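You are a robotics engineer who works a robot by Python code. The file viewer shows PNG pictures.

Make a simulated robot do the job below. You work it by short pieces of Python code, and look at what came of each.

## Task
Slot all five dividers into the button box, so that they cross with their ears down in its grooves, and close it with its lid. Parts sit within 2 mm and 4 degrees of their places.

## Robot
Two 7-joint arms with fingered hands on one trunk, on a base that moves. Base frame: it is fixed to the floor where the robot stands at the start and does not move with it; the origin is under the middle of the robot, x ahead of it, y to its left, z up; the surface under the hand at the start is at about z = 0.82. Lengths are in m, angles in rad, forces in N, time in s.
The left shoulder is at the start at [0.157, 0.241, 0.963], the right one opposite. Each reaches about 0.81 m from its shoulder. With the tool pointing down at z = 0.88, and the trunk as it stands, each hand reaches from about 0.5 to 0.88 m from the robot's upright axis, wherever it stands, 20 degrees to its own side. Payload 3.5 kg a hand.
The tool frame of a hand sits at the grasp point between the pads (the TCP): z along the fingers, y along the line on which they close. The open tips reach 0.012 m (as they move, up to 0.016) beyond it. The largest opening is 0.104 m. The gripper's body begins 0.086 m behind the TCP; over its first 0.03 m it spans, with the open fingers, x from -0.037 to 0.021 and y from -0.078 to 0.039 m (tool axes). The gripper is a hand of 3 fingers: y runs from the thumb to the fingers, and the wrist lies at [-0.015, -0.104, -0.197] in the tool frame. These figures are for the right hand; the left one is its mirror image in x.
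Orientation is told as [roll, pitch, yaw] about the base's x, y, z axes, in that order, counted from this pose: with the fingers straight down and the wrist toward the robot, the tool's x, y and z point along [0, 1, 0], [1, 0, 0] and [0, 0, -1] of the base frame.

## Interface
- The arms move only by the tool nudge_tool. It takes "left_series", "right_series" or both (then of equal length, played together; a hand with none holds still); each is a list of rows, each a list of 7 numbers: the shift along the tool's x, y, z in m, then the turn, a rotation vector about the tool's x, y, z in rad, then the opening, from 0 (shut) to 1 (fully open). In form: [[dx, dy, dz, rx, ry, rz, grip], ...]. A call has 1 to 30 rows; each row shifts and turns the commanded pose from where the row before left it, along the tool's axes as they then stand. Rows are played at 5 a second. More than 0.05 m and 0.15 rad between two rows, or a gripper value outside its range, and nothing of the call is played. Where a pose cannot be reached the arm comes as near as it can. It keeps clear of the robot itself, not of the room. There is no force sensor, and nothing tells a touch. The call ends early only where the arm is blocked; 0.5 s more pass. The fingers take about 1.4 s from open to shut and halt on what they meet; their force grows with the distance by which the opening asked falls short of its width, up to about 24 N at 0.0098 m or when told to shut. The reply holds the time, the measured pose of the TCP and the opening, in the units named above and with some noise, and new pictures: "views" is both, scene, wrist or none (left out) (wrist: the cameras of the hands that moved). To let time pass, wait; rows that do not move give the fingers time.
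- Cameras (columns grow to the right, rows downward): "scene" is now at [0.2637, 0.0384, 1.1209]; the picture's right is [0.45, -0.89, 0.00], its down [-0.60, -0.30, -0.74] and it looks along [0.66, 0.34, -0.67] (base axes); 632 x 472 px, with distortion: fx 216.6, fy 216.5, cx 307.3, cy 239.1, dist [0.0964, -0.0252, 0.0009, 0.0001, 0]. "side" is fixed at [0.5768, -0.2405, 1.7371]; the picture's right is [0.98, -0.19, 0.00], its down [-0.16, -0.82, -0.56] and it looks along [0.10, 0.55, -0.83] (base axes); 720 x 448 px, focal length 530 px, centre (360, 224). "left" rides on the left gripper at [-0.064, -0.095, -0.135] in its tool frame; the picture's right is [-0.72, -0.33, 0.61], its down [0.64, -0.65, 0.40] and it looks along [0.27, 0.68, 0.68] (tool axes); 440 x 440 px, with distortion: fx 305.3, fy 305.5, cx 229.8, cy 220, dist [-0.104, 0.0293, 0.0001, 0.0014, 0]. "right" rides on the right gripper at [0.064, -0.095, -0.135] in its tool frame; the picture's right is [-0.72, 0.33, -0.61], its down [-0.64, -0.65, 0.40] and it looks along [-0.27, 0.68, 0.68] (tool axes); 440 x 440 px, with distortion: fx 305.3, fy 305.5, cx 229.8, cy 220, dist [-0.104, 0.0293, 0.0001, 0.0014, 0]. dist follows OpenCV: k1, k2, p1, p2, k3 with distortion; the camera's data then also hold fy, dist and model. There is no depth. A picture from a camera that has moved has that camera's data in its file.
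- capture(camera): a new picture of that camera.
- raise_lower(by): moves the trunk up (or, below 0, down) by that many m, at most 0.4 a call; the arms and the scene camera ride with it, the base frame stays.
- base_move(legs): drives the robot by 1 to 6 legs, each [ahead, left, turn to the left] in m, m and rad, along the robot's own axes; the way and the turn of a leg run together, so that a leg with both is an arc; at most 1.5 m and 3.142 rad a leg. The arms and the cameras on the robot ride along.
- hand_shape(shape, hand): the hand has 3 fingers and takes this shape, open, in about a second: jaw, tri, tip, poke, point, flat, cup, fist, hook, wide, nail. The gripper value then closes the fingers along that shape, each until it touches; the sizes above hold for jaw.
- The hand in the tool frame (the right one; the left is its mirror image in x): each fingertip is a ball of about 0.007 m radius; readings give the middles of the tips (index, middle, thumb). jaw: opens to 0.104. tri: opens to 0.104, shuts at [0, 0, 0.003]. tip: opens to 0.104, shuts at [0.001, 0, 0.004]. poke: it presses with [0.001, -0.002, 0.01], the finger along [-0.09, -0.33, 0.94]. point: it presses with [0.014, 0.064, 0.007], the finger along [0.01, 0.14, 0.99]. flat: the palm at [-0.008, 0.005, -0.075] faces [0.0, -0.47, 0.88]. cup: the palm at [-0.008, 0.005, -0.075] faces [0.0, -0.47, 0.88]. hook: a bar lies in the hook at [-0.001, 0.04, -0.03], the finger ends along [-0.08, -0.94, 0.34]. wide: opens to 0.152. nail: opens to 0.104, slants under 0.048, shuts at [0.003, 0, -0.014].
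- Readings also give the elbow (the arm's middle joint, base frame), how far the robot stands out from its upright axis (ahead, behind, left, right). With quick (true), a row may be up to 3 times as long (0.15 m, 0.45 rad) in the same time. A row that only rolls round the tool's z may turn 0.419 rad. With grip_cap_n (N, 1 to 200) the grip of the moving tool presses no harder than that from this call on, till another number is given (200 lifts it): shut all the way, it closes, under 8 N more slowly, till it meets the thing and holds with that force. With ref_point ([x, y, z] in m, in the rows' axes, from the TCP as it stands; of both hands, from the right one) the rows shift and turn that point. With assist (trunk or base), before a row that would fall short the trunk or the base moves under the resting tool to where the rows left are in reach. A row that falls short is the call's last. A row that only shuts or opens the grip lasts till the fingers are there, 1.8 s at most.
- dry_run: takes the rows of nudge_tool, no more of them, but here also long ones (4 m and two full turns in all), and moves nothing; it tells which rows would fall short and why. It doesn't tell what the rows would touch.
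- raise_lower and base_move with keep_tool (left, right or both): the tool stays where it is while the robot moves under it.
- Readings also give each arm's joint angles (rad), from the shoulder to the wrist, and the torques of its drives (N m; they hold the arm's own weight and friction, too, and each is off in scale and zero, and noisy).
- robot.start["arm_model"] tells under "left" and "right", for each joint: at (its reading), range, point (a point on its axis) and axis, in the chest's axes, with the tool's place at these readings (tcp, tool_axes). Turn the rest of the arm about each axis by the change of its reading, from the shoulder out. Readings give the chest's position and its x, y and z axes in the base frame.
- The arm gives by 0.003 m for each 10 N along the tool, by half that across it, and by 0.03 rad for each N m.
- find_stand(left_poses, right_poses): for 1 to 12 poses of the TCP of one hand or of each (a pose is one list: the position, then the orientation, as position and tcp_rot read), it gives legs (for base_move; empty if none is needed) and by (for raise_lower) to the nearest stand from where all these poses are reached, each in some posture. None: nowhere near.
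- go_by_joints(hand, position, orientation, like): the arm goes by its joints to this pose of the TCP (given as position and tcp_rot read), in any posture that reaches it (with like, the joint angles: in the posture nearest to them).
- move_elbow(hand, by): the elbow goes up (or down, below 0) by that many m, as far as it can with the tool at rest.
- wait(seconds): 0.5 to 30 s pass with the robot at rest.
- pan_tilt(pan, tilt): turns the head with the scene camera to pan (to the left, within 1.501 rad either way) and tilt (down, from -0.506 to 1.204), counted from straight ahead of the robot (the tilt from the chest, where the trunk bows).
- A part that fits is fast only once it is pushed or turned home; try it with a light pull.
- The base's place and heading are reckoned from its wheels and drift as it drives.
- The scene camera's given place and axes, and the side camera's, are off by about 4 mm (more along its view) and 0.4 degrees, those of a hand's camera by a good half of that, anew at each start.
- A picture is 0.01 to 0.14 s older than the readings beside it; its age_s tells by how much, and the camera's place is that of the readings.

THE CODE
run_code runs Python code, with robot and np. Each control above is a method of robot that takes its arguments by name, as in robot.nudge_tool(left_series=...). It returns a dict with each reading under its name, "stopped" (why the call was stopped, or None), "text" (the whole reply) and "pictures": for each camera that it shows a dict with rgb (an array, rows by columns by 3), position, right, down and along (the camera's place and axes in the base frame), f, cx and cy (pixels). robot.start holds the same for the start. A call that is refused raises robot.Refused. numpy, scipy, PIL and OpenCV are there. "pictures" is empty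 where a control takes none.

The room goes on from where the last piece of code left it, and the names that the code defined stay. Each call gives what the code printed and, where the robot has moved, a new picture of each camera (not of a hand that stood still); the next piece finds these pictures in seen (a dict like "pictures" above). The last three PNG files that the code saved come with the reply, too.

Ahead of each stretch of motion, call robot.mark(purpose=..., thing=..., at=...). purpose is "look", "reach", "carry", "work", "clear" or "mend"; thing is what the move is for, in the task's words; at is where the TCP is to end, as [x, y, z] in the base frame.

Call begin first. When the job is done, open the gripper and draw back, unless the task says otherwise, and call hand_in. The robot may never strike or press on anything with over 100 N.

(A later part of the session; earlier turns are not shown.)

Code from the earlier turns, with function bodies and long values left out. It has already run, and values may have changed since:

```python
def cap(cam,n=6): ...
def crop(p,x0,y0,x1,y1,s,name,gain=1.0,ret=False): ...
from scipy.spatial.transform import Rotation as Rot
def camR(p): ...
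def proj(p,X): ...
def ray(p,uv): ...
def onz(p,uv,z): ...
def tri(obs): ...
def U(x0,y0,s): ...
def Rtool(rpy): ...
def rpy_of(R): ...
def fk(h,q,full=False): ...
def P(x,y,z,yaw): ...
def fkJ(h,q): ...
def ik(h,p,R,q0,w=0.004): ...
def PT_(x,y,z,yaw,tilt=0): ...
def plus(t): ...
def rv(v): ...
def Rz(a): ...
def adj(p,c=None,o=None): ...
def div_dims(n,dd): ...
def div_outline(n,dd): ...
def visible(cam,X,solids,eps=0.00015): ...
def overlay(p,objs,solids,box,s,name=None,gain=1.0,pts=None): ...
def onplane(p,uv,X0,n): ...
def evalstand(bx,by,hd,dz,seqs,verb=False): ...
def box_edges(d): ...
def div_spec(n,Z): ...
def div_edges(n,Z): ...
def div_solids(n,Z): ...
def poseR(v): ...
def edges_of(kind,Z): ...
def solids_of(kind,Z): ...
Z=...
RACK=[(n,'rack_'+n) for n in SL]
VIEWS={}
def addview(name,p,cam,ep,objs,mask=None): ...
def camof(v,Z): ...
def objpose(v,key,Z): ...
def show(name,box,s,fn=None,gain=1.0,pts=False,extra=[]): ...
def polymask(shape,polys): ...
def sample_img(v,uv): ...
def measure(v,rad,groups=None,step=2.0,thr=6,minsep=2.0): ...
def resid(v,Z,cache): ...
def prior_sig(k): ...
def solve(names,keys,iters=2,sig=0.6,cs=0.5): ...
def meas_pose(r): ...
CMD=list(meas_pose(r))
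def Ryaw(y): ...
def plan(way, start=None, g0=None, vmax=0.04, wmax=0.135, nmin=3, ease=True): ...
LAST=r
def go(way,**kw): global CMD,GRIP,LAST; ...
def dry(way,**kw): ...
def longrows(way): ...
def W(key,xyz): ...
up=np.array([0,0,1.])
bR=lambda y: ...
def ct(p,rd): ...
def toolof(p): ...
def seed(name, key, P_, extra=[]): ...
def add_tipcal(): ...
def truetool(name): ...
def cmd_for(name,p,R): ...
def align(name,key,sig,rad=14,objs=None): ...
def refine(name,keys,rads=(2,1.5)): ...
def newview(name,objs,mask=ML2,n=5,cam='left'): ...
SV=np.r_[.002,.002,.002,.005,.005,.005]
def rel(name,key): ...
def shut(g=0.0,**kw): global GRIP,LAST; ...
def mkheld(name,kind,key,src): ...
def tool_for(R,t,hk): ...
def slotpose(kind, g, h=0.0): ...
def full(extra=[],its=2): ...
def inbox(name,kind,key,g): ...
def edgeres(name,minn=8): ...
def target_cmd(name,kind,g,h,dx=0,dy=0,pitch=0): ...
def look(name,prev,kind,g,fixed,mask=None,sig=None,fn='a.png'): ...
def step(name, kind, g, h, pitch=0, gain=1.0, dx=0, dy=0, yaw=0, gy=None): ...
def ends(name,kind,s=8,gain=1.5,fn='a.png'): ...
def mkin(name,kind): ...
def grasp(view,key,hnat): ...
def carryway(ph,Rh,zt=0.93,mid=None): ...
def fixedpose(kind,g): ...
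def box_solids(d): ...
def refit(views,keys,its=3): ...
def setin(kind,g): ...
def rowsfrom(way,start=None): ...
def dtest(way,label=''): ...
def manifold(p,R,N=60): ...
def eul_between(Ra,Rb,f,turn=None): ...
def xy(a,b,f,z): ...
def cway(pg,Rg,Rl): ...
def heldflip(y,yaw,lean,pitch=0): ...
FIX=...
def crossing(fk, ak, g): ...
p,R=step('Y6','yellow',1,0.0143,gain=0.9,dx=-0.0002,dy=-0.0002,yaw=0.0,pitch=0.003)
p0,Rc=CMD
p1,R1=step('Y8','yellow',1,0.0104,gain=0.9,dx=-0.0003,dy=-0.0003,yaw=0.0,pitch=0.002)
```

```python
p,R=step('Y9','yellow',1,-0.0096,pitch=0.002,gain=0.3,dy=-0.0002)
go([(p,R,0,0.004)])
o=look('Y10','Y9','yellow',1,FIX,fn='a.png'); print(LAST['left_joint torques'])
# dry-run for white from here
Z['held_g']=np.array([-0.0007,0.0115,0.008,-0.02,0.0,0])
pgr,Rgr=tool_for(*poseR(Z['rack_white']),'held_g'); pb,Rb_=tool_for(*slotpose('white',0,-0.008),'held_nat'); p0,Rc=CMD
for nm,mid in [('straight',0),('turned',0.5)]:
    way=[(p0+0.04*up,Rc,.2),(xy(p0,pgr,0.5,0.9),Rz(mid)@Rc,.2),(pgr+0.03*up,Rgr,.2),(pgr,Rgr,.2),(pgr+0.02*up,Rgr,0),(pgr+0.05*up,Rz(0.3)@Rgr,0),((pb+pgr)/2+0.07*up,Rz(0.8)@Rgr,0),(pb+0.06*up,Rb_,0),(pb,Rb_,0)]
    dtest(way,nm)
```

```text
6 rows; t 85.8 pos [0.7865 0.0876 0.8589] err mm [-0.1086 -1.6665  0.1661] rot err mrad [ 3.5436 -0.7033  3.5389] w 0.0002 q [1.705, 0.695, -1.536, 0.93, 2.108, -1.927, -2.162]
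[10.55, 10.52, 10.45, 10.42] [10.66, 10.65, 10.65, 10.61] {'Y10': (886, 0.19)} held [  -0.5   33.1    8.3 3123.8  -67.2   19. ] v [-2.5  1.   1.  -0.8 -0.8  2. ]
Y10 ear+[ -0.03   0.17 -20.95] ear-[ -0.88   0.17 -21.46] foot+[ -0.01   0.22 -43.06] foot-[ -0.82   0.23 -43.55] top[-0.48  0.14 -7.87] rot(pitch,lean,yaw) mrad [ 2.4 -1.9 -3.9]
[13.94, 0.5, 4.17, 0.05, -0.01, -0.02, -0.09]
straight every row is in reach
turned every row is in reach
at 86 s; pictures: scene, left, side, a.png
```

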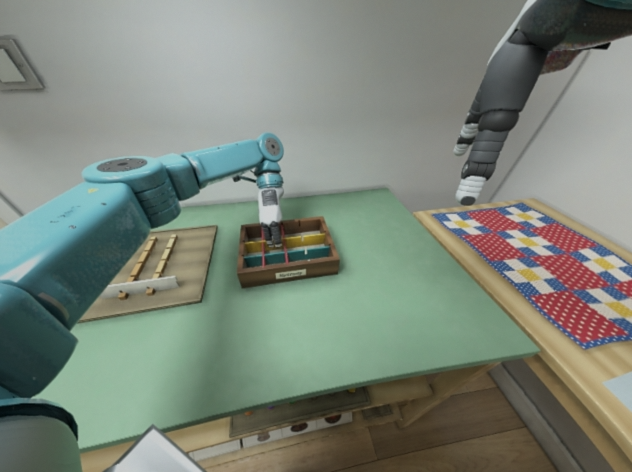

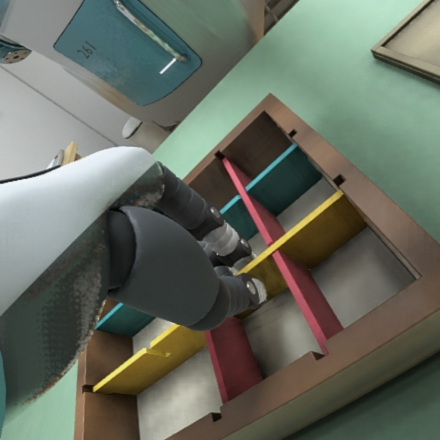

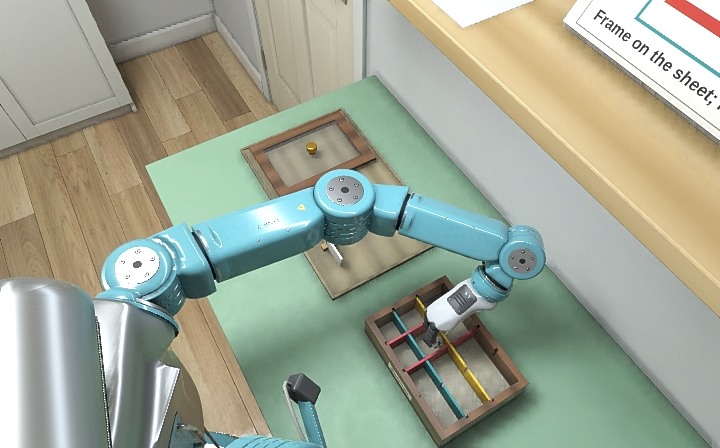

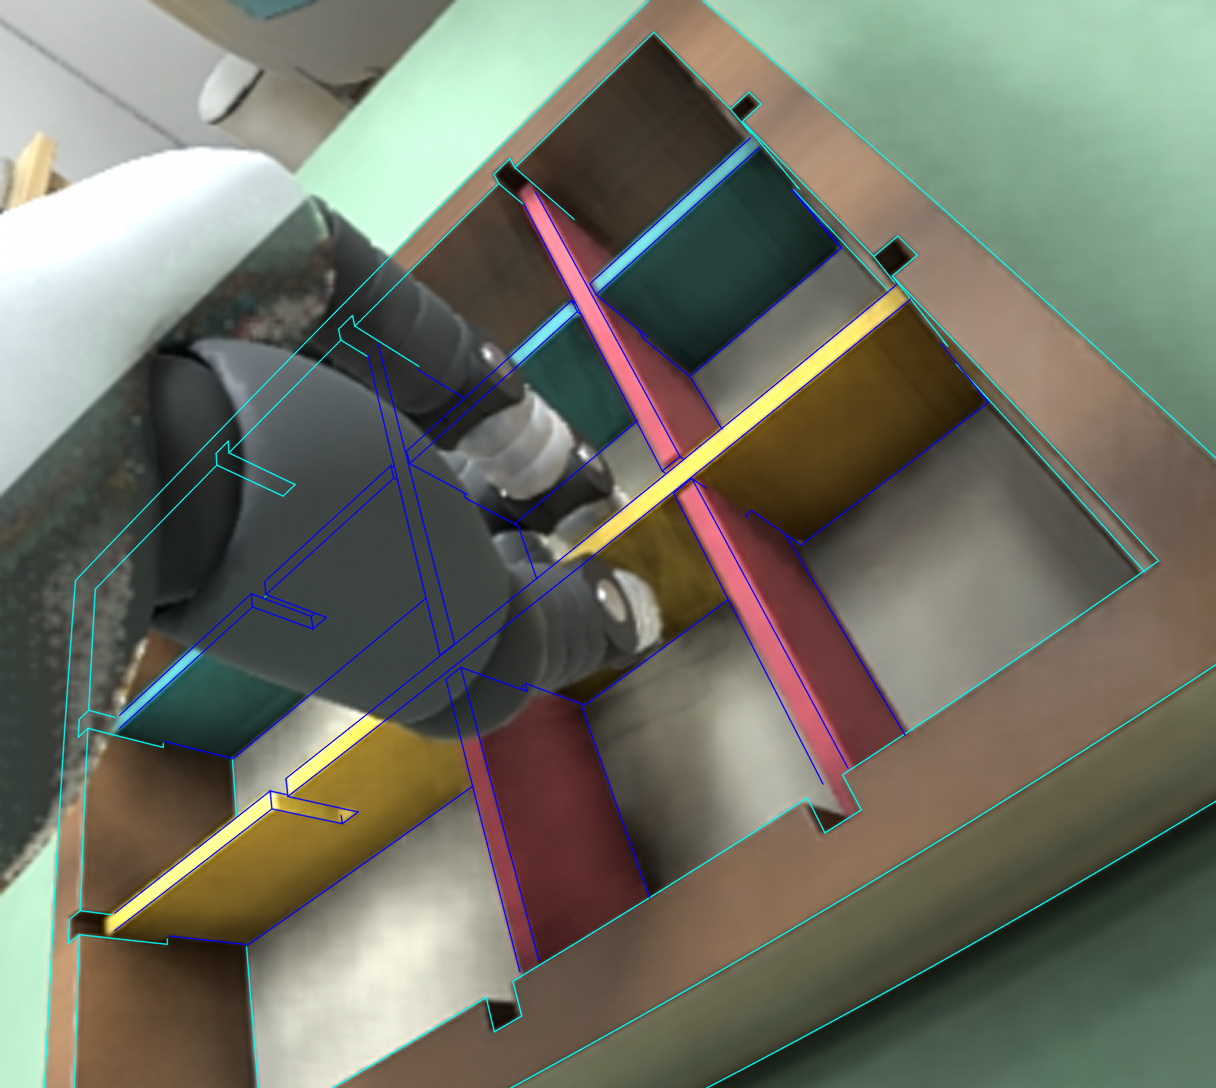

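```python
R,t=objpose(VIEWS['Y10'],'held_Y10',Z); setin('yellow',1); Z['in_yellow']=np.r_[t,Rot.from_matrix(R).as_euler('xyz')[::-1]]
way=[(p0+0.03*up,Rc,0.2,0.02),(xy(p0,pgr,0.06,0.903),eul_between(Rc,Rgr,0.2),0.2),(xy(p0,pgr,0.55,0.90),eul_between(Rc,Rgr,0.8),0.2),(xy(p0,pgr,0.92,0.892),Rgr,0.2),(pgr+0.03*up,Rgr,0.2,0.025)]
d=dry(way,g0=0.2)
if 'every row' in d['text']:
    robot.mark(purpose='clear',thing='yellow long divider',at=list(map(float,p0+0.045*up)))
    shut(0.2)
    robot.mark(purpose='reach',thing='white short divider',at=list(map(float,pgr)))
    go(way)
    RK=[o for o in RACK if o[0] in('white',)]
    newview('W1',RK); print(align('W1','v_W1',SV*1.2,rad=18),refine('W1',['v_W1'])[0],Z['v_W1']*1000,rel('W1','rack_white'))
    show('W1',(60,130,440,440),3.2,'a.png')
```

```text
12 every row is in reach
left fingertips at the last pose, as now bent (base frame): [[0.606, 0.354, 0.879], [0.612, 0.337, 0.88], [0.621, 0.353, 0.881]]
t 87.1 w 0.0197 [[-0.0061, 0.0181, 0.004], [0.0105, 0.0176, 0.0038], [-0.0001, -0.0197, 0.0026]] None
12 rows; t 89.9 pos [0.6147 0.3497 0.882 ] err mm [ 0.8249 -1.7491 -1.3164] rot err mrad [-2.2088  0.5899  0.3488] w 0.0204 q [1.667, 1.688, -1.484, 1.717, 2.016, -2.0, -2.36]
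[9.06, 9.05, 9.05, 9.03] {'W1': (127, 0.13)} [-2.0815  0.7741  0.0926 -1.9433 -0.7492  0.1367] (array([ 0.507 , -9.3398, 20.3832]), array([ 4.0237, -2.3703, 20.4202]))
at 90 s; pictures: scene, left, side, a.png
```

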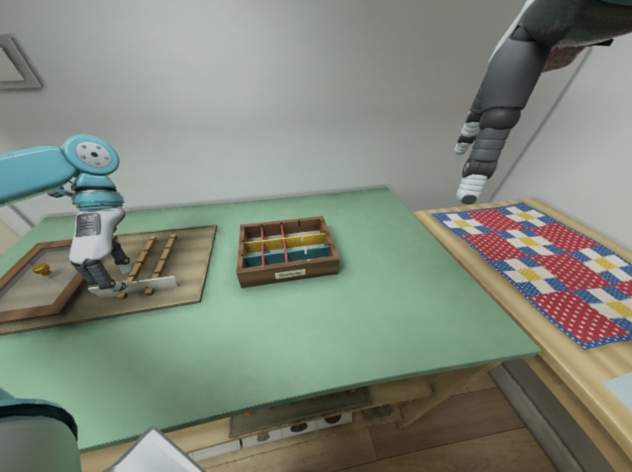

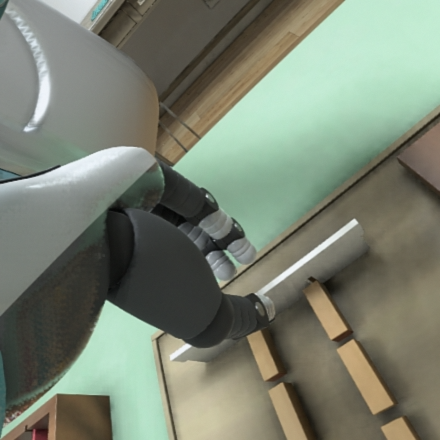

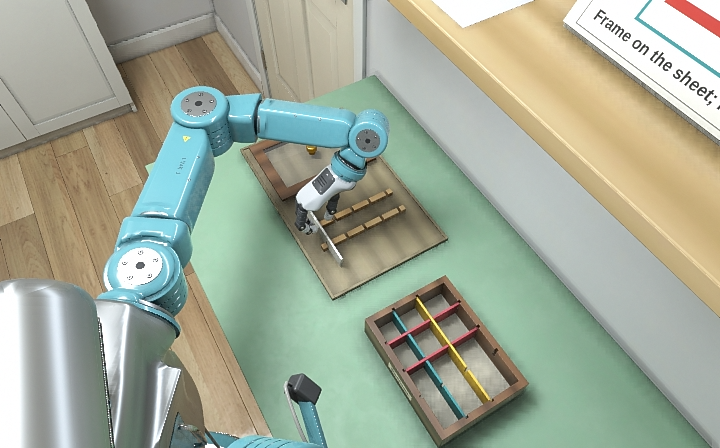

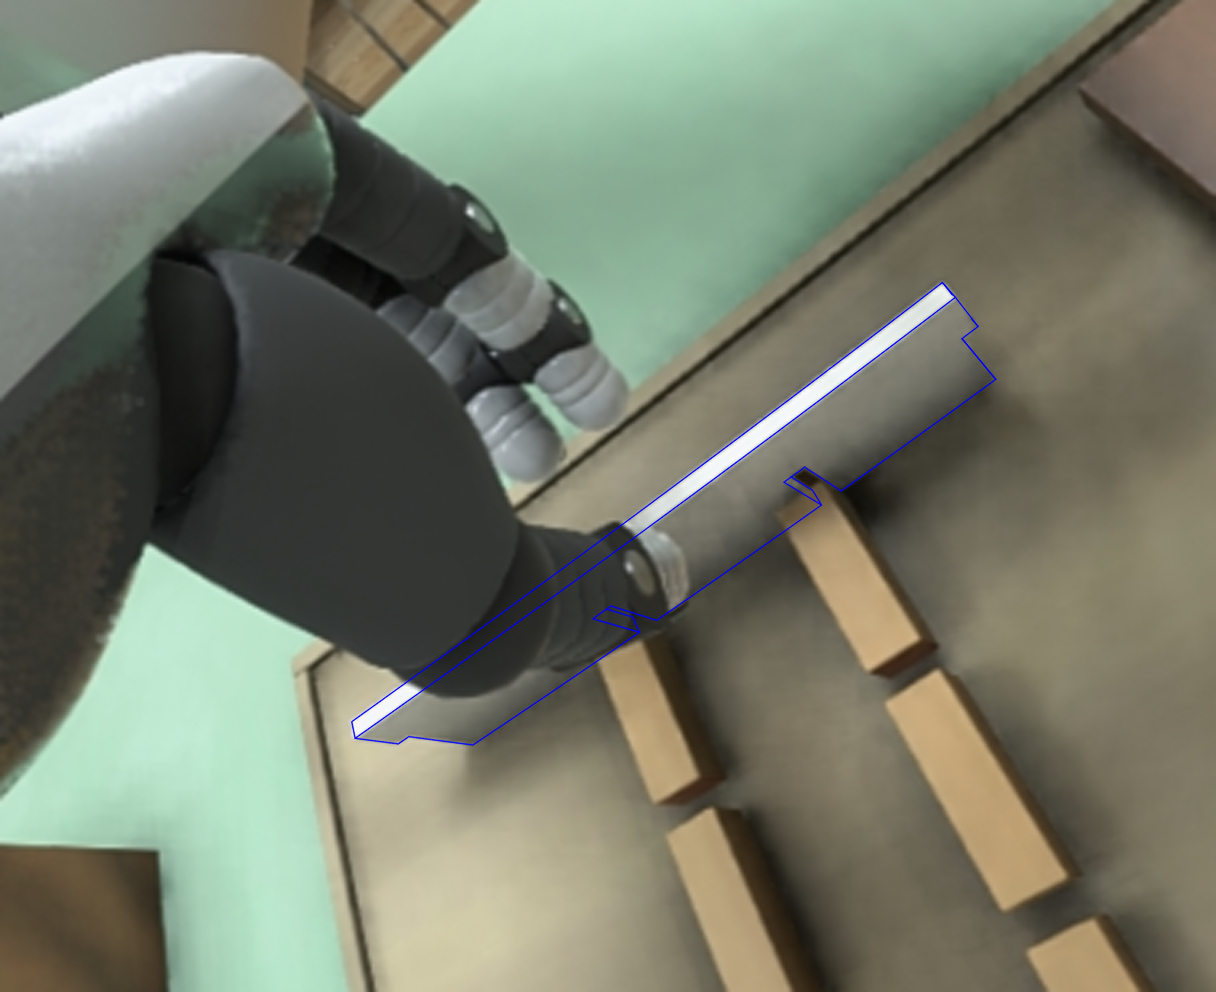

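```python
Z['held_g']=np.array([-0.0007,0.0108,0.008,-0.02,0.0,0]); Z['held_w']=np.array([0.0,0.0108,0.0085,-0.01,0.085,-0.025])
pgr,Rgr=tool_for(*poseR(Z['rack_white']),'held_g'); pg,Rg=cmd_for('W1',pgr,Rgr)
ph,Rh=tool_for(*slotpose('white',0,0.046),'held_w')
cw=[(pg+0.015*up,Rg,0,0.01),(xy(pg,ph,0.02,0.897),eul_between(Rg,Rh,0.1),0,0.025),(xy(pg,ph,0.15,0.918),eul_between(Rg,Rh,0.3),0),(xy(pg,ph,0.55,0.93),eul_between(Rg,Rh,0.7),0),(xy(pg,ph,0.92,0.925),eul_between(Rg,Rh,0.97),0),(ph,Rh,0,0.025)]
rows1,e1,_=plan([(pg+0.014*up,Rg,0.19,0.015),(pg,Rg,0.15,0.01)]); rows2,_,_=plan(cw,start=e1,g0=0)
d=robot.dry_run(left_series=rows1+rows2); print(len(rows1),len(rows2),d['text'])
if 'every row' in d['text']:
    go([(pg+0.014*up,Rg,0.19,0.015),(pg,Rg,0.15,0.01)]); shut()
    robot.mark(purpose='carry',thing='white short divider',at=list(map(float,tool_for(*slotpose('white',0,-0.008),'held_w')[0])))
    go(cw)
    FIX=[('box','box'),('teal','in_teal'),('red2','in_red2'),('red1','in_red1'),('yellow','in_yellow')]
    o=look('W2','w','white',0,FIX,sig=np.r_[.002,.002,.002,.04,.06,.04])
```

```text
5 18 every row is in reach
left fingertips at the last pose, as now bent (base frame): [[0.789, -0.016, 0.909], [0.805, -0.01, 0.909], [0.781, 0.021, 0.907]]
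5 rows; t 91.3 pos [0.6123 0.351  0.8531] err mm [-0.9015 -1.7421 -1.8309] rot err mrad [5.3419 5.9843 0.8465] w 0.0161 q [1.614, 1.681, -1.531, 1.716, 1.986, -1.909, -2.395]
t 92.4 w 0.0006 [[-0.0048, 0.006, 0.0039], [0.0119, 0.0058, 0.0042], [-0.0002, -0.007, 0.0017]] None
18 rows; t 96.5 pos [0.7887 0.0029 0.9103] err mm [ 0.5972 -1.8105 -2.5065] rot err mrad [-0.0608  6.6     4.5937] w 0.0001 q [1.782, 1.107, -1.524, 1.831, 1.712, -0.881, -0.244]
[11.22, 11.22, 11.17, 11.15] [10.75, 10.73, 10.57, 10.55] {'W2': (960, 0.17)} held [-0.1 10.7 10.3 10.9 83.8  4.3] v [-0.7 -0.7  0.9 -1.  -4.4  2. ]
W2 ear+[ 0.74  2.04 32.5 ] ear-[ 4.55  2.14 28.16] foot+[ 0.89  2.66 10.31] foot-[4.53 2.76 6.16] top[ 2.61  1.72 43.66] rot(pitch,lean,yaw) mrad [27.9 -3.5 24.5]
at 97 s; pictures: scene, left, side, a.png
```

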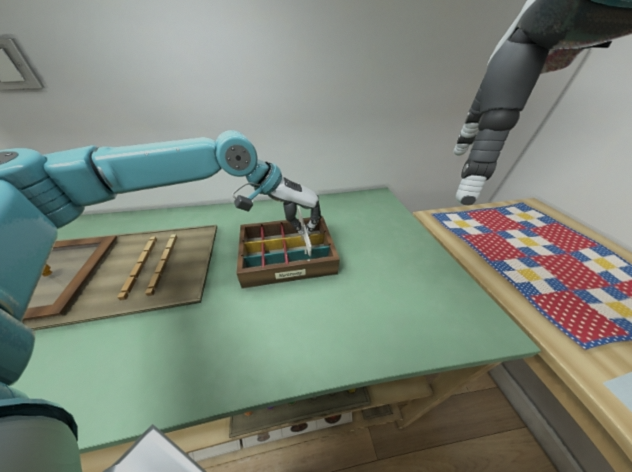

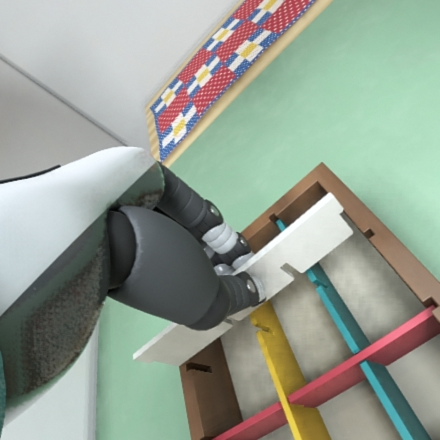

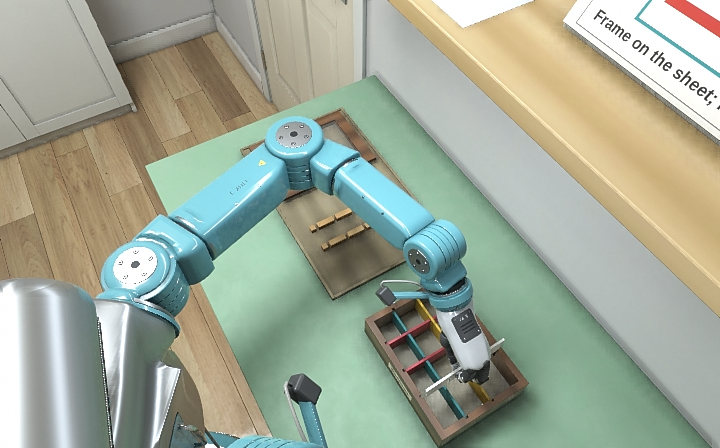

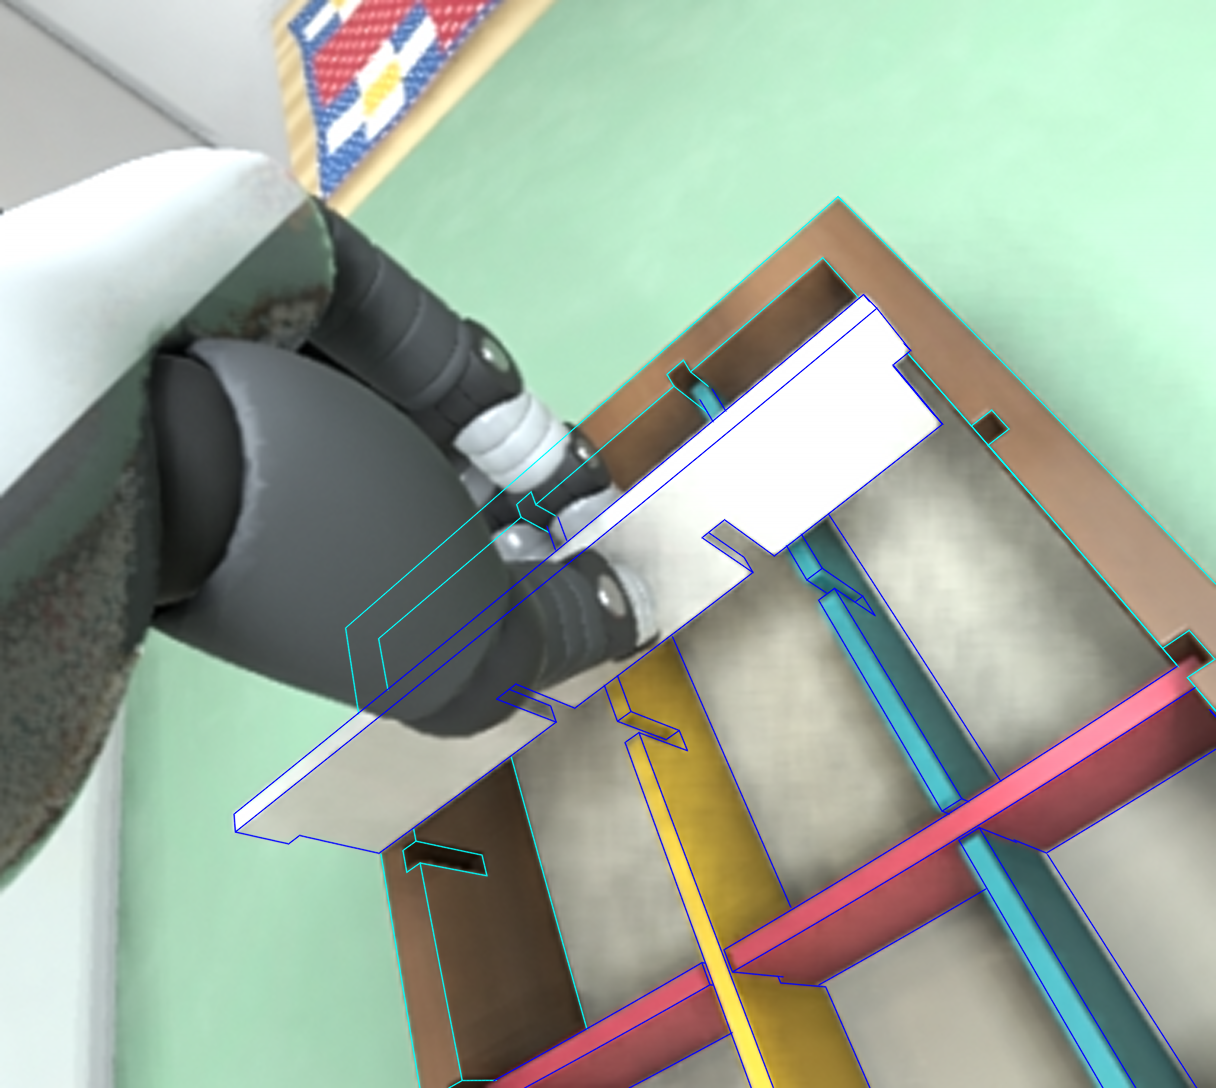

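```python
INS=['in_teal','in_red2','in_red1','in_yellow']
refit(['W2'],INS,its=4)
for k,g in [('teal',0),('yellow',1),('red2',1)]: fixedpose(k,g)
crossing(('teal',0),'white',0); crossing(('yellow',1),'white',0); inbox('W2','white','held_W2',0)
p,R=step('W2','white',0,0.0374,gain=1.0,dy=-0.0002)
go([(p,R,0,0.004)],nmin=3)
o=look('W3','W2','white',0,FIX)
```

```text
teal in box: offs mm [-0.03  0.65 -8.2 ] rot [-0.  -3.1 -0.5]
yellow in box: offs mm [-0.14  0.52 -8.2 ] rot [ 0.  -3.1 -0.9]
red2 in box: offs mm [-0.25  0.09 -8.21] rot [ 0.  -2.9  1.1]
teal slot offset (lat,len) top [-0.65 -0.05] half [-0.65  0.01]
yellow slot offset (lat,len) top [-0.52 -0.18] half [-0.52 -0.13]
W2 ear+[ 0.24  2.26 32.56] ear-[ 4.29  2.37 28.5 ] foot+[ 0.4   2.85 10.38] foot-[4.25 2.95 6.5 ] top[ 2.23  1.97 43.87] rot(pitch,lean,yaw) mrad [26.1 -3.4 25.9]
4 rows; t 97.7 pos [0.7855 0.0051 0.9062] err mm [ 0.562  -1.1738 -0.4139] rot err mrad [-0.0766 -2.1699  4.071 ] w 0.0001 q [1.765, 1.112, -1.515, 1.817, 1.756, -0.888, -0.302]
[11.91, 11.91, 11.9, 11.9] [11.0, 10.99, 10.96, 10.95] {'W3': (919, 0.09)} held [-0.4 10.7 10.3 12.5 84.  -3.5] v [-1.   0.5  1.4 -0.3 -2.6 -0.6]
W3 ear+[-1.54 -0.4  25.97] ear-[-1.68 -0.4  26.25] foot+[-1.51 -0.44  3.87] foot-[-1.64 -0.44  4.14] top[-1.63 -0.37 39.45] rot(pitch,lean,yaw) mrad [-1.8 -1.6 -0.9]
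at 98 s; pictures: scene, left, side, a.png
```

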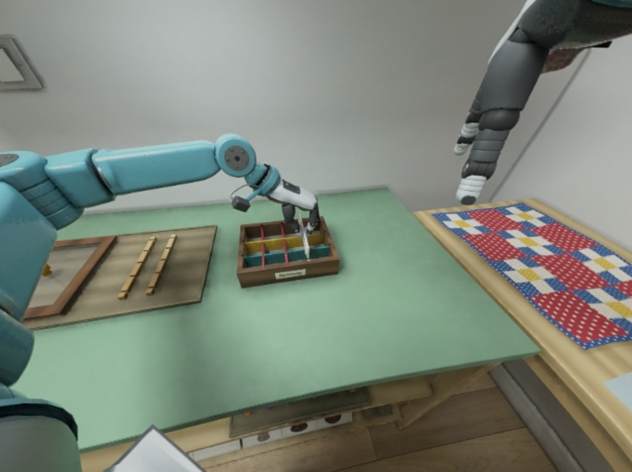

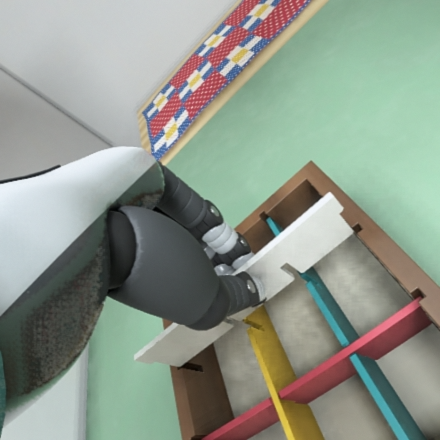

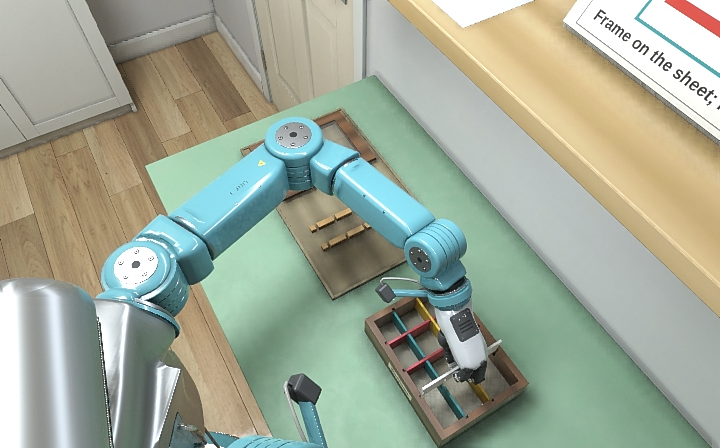

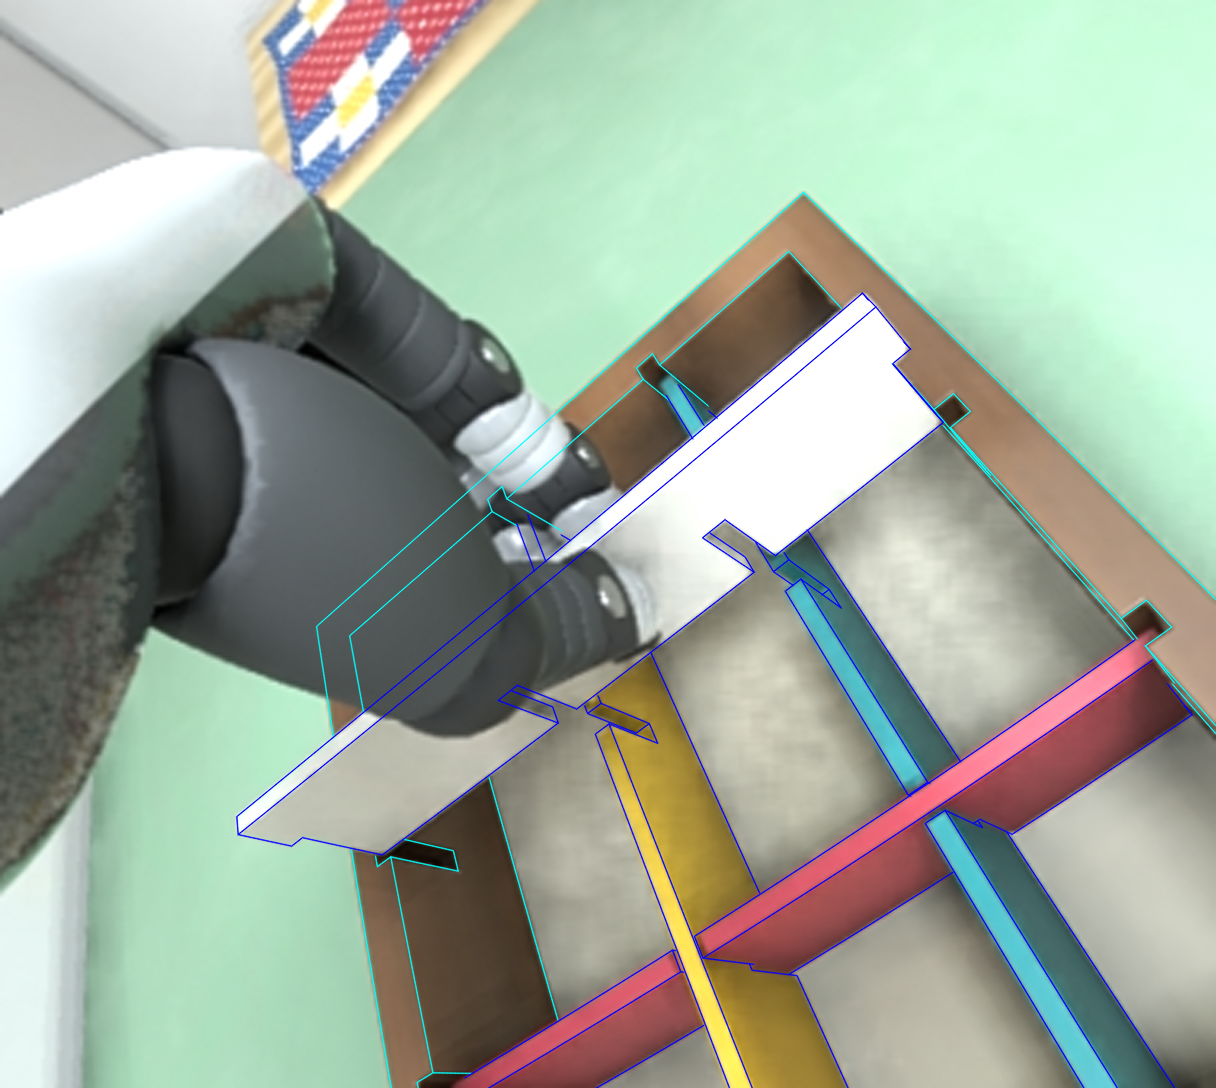

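```python
p1,R1=step('W3','white',0,0.0355,gain=0.8,dx=-0.0003,dy=-0.0001)
go([(p1,R1,0,0.002),(p1-0.0105*up,R1,0,0.004)],ease=False)
o=look('W4','W3','white',0,FIX)
```

```text
5 rows; t 99.1 pos [0.7851 0.0047 0.8906] err mm [-0.3762 -0.7014 -1.5451] rot err mrad [-0.2944 -5.5965  4.7722] w 0.0001 q [1.733, 1.11, -1.524, 1.819, 1.735, -0.857, -0.305]
[12.11, 12.11, 12.11, 12.11] [11.22, 11.14, 11.13, 11.1] {'W4': (936, 0.09)} held [-0.4 10.7 10.3 13.1 83.4  2.2] v [-1.3 -0.4  0.1  0.6 -1.7  0.1]
W4 ear+[-1.22 -0.7  11.5 ] ear-[-1.13 -0.7  10.84] foot+[ -1.18  -0.61 -10.62] foot-[ -1.09  -0.6  -11.25] top[-1.2  -0.75 24.51] rot(pitch,lean,yaw) mrad [ 4.2 -1.9  0.6]
at 99 s; pictures: scene, left, side, a.png
```

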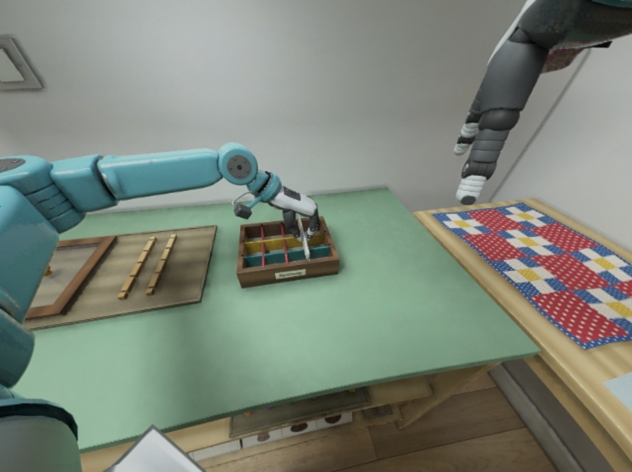

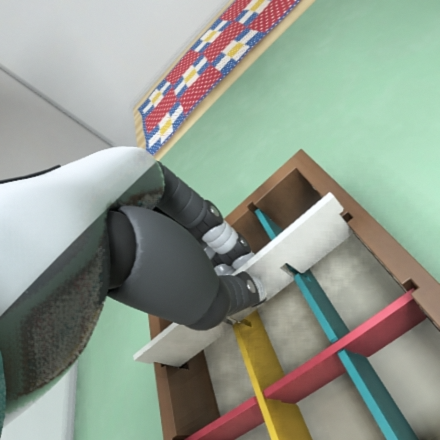

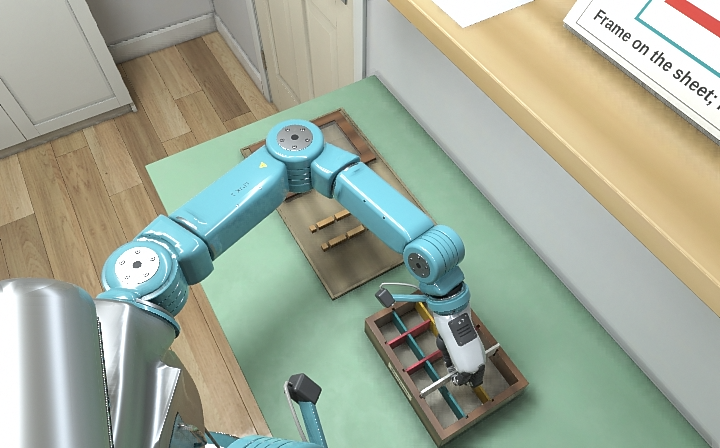

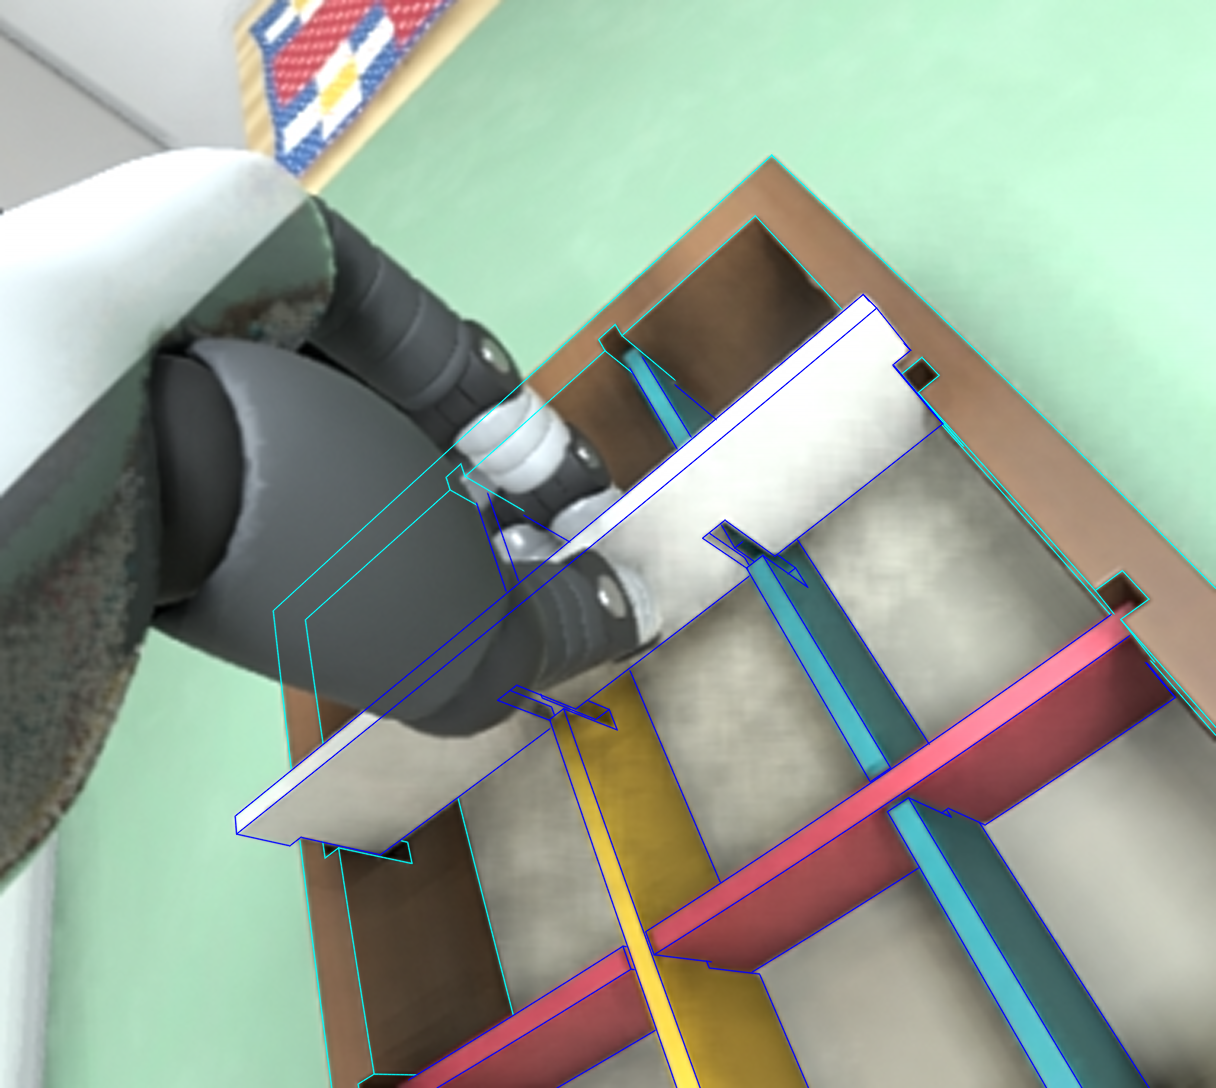

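```python
p,R=step('W4','white',0,0.0147,gain=1.0,dx=-0.0003,dy=-0.0001,pitch=0.003)
go([(p,R,0,0.004)])
o=look('W5','W4','white',0,FIX,fn=None); ends('W5','white',7,1.1)
```

```text
5 rows; t 100.5 pos [0.7849 0.004  0.8803] err mm [-1.4363 -0.7781 -2.049 ] rot err mrad [-2.2812 -5.4757  5.1642] w 0.0001 q [1.71, 1.105, -1.529, 1.812, 1.726, -0.836, -0.312]
[11.9, 11.9, 11.89, 11.86] [11.1, 11.1, 11.09, 11.07] {'W5': (999, 0.13)} held [ -0.3  10.9  10.1   7.5  92.5 -21.3] v [-1.1  1.9  1.8  3.7 -1.4 -1.4]
W5 ear+[ 0.14 -0.34 -1.01] ear-[-1.07 -0.31  2.19] foot+[  0.01  -0.8  -23.03] foot-[ -1.14  -0.76 -19.98] top[-0.4  -0.05 13.93] rot(pitch,lean,yaw) mrad [-20.6   4.4  -7.9]
at 101 s; pictures: scene, left, side, a.png
```

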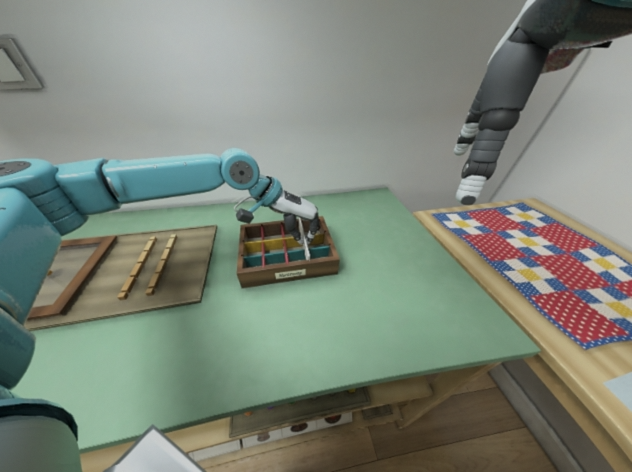

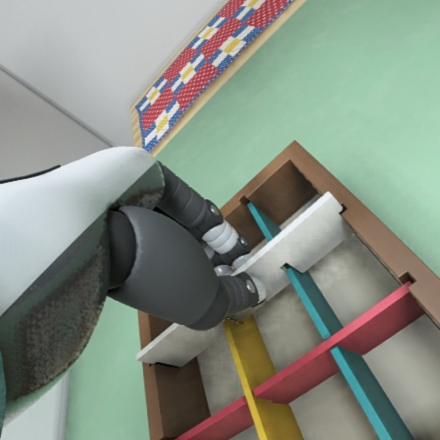

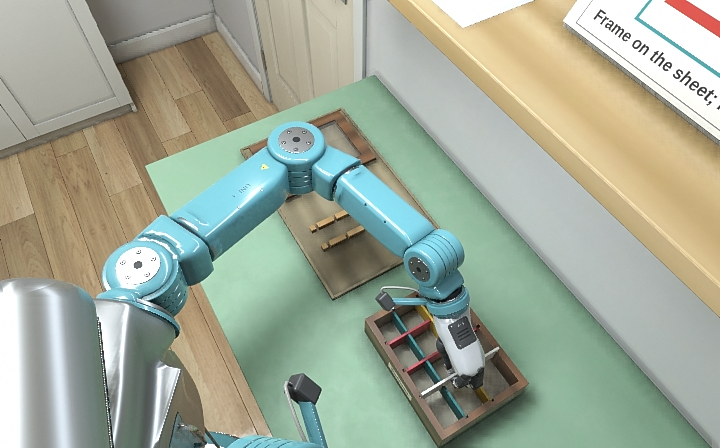

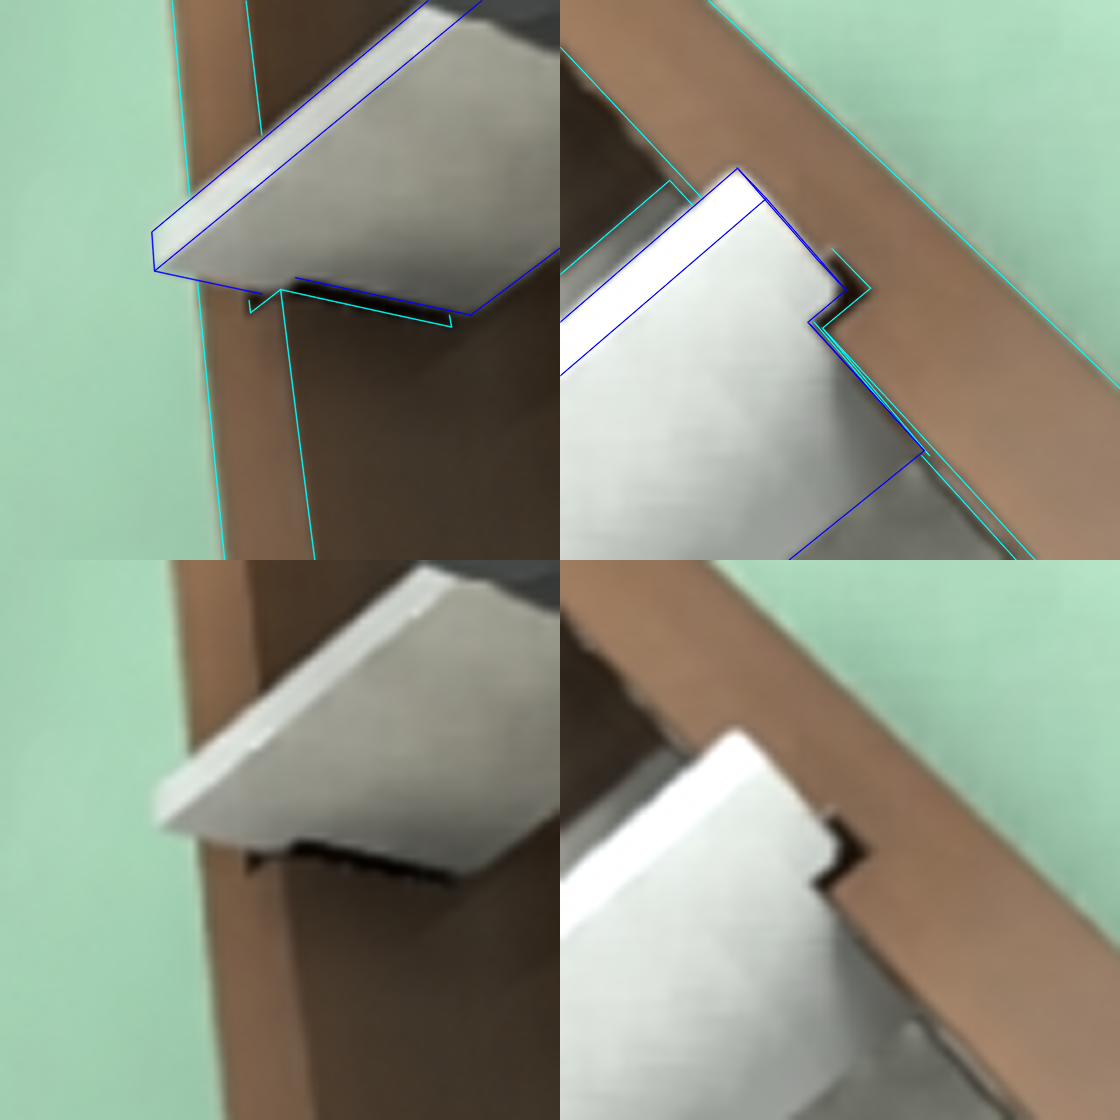

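```python
refit(['W3','W4','W5'],INS,its=2); crossing(('teal',0),'white',0); crossing(('yellow',1),'white',0); inbox('W5','white','held_W5',0)
p,R=step('W5','white',0,0.0133,gain=1.0,dx=-0.0001,dy=0.0002,pitch=-0.018,yaw=0.001); print((p-CMD[0])*1000,Rot.from_matrix(R@CMD[1].T).as_rotvec()*1000)
go([(p,R,0)],nmin=3)
o=look('W6','W5','white',0,FIX,fn=None); ends('W6','white',7,1.1)
```

```text
teal slot offset (lat,len) top [-0.16 -0.08] half [-0.16 -0.04]
yellow slot offset (lat,len) top [-0.55 -0.19] half [-0.55 -0.18]
W5 ear+[ 0.15 -0.35 -1.02] ear-[-1.01 -0.31  2.25] foot+[ -0.    -0.81 -23.04] foot-[ -1.1   -0.77 -19.92] top[-0.35 -0.05 13.95] rot(pitch,lean,yaw) mrad [-21.1   5.4  -7.5]
[ 0.6304 -0.2028 -0.682 ] [-4.0813 -4.6706  8.5217]
3 rows; t 101.3 pos [0.7847 0.0035 0.8803] err mm [-2.2667 -1.0753 -1.367 ] rot err mrad [ 1.7772  2.3506 -0.6017] w 0.0001 q [1.71, 1.107, -1.531, 1.815, 1.719, -0.834, -0.3]
[12.06, 12.06, 12.05, 12.05] [10.79, 10.78, 10.78, 10.78] {'W6': (979, 0.11)} held [ -0.4  11.3  10.1  18.   90.  -10.3] v [-1.4  1.9  1.1  7.7  0.7  4.3]
W6 ear+[-0.63  0.01 -0.3 ] ear-[0.19 0.02 1.31] foot+[ -0.68  -0.22 -22.36] foot-[  0.1   -0.21 -20.83] top[-0.18  0.15 13.84] rot(pitch,lean,yaw) mrad [-10.4   3.4   5.2]
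at 101 s; pictures: scene, side, a.png
```

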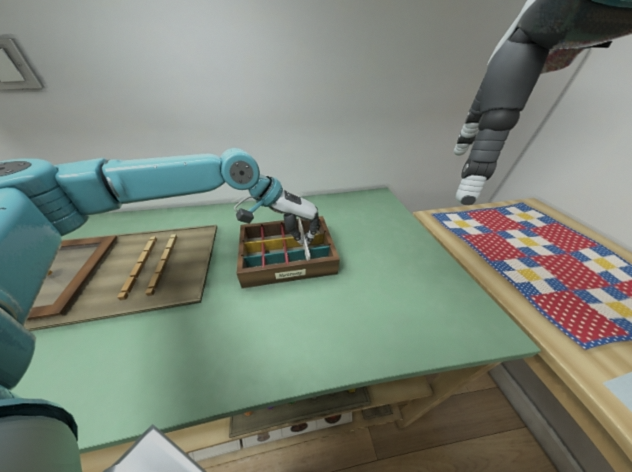

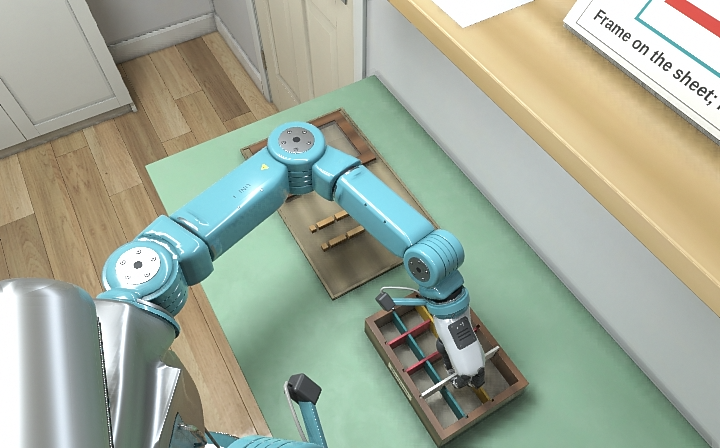

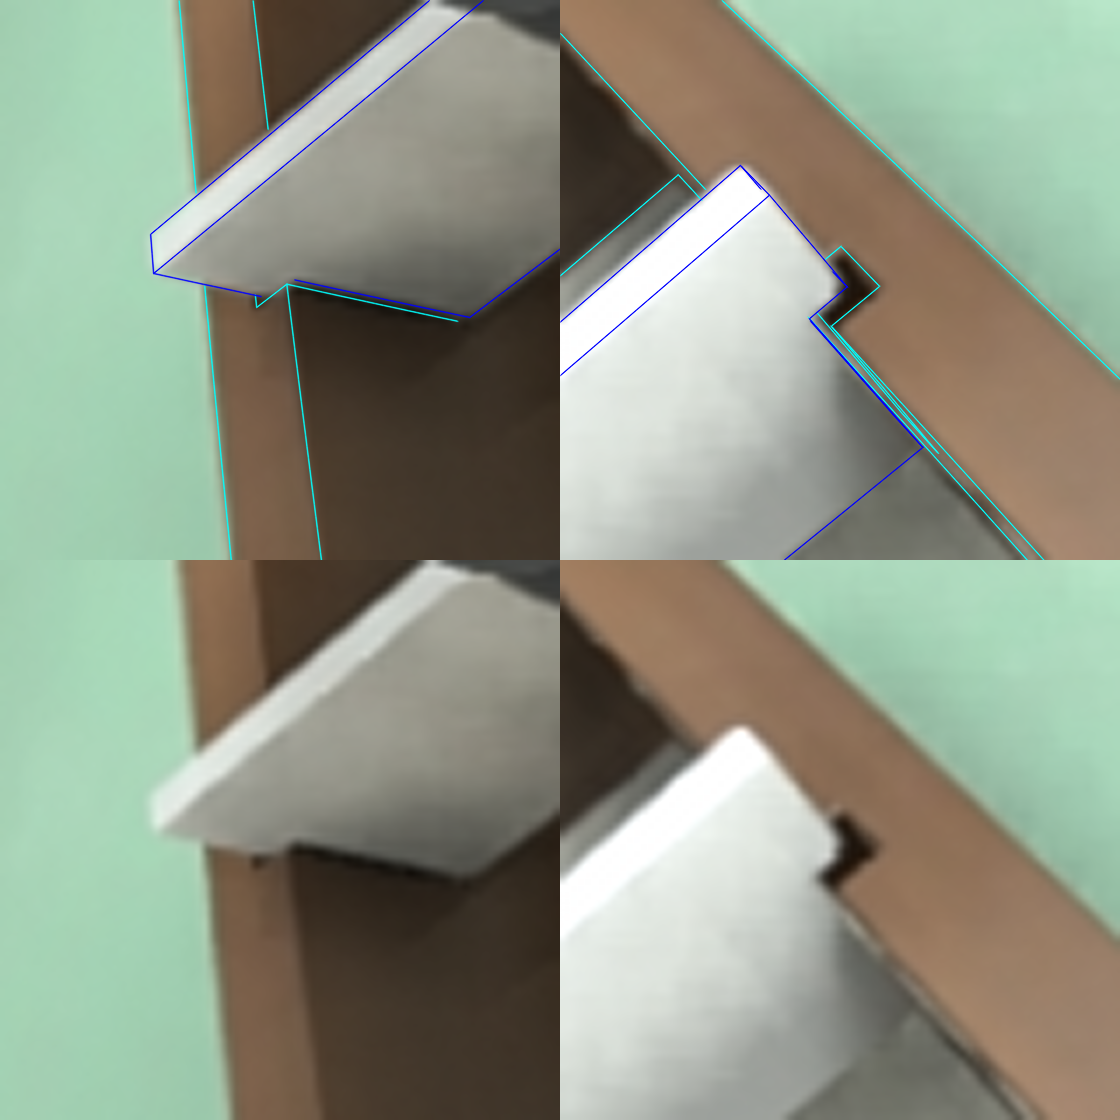

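```python
p0,Rc=CMD
go([(p0-0.0036*up,Rc,0,0.0015)],ease=False)
o=look('W7','W6','white',0,FIX,fn=None); ends('W7','white',7,1.1)
refit(['W6','W7'],INS,its=2); crossing(('teal',0),'white',0); crossing(('yellow',1),'white',0); inbox('W7','white','held_W7',0)
```

```text
3 rows; t 102.3 pos [0.7856 0.005  0.878 ] err mm [-1.3667  0.4247 -0.067 ] rot err mrad [1.7749 2.3524 1.3983] w 0.0001 q [1.705, 1.105, -1.531, 1.813, 1.716, -0.827, -0.302]
[11.91, 11.88, 11.86, 11.86] [10.91, 10.91, 10.89, 10.89] {'W7': (990, 0.11)} held [ -0.7  11.7  10.1  13.2  86.3 -44.6] v [-1.7  0.8 -0.2  3.7 -2.8 -1.2]
W7 ear+[-0.75  0.04 -5.46] ear-[0.25 0.2  1.42] foot+[ -0.7   -0.93 -27.39] foot-[  0.26  -0.79 -20.82] top[-0.27  0.71 11.31] rot(pitch,lean,yaw) mrad [-44.3  -1.    6.5]
teal slot offset (lat,len) top [0.37 0.  ] half [0.37 0.02]
yellow slot offset (lat,len) top [-0.45 -0.18] half [-0.45 -0.18]
W7 ear+[-0.44  0.08 -5.54] ear-[0.75 0.24 1.39] foot+[ -0.45  -0.9  -27.46] foot-[  0.68  -0.75 -20.85] top[ 0.17  0.76 11.25] rot(pitch,lean,yaw) mrad [-44.6   2.1   7.6]
at 102 s; pictures: scene, side, a.png
```

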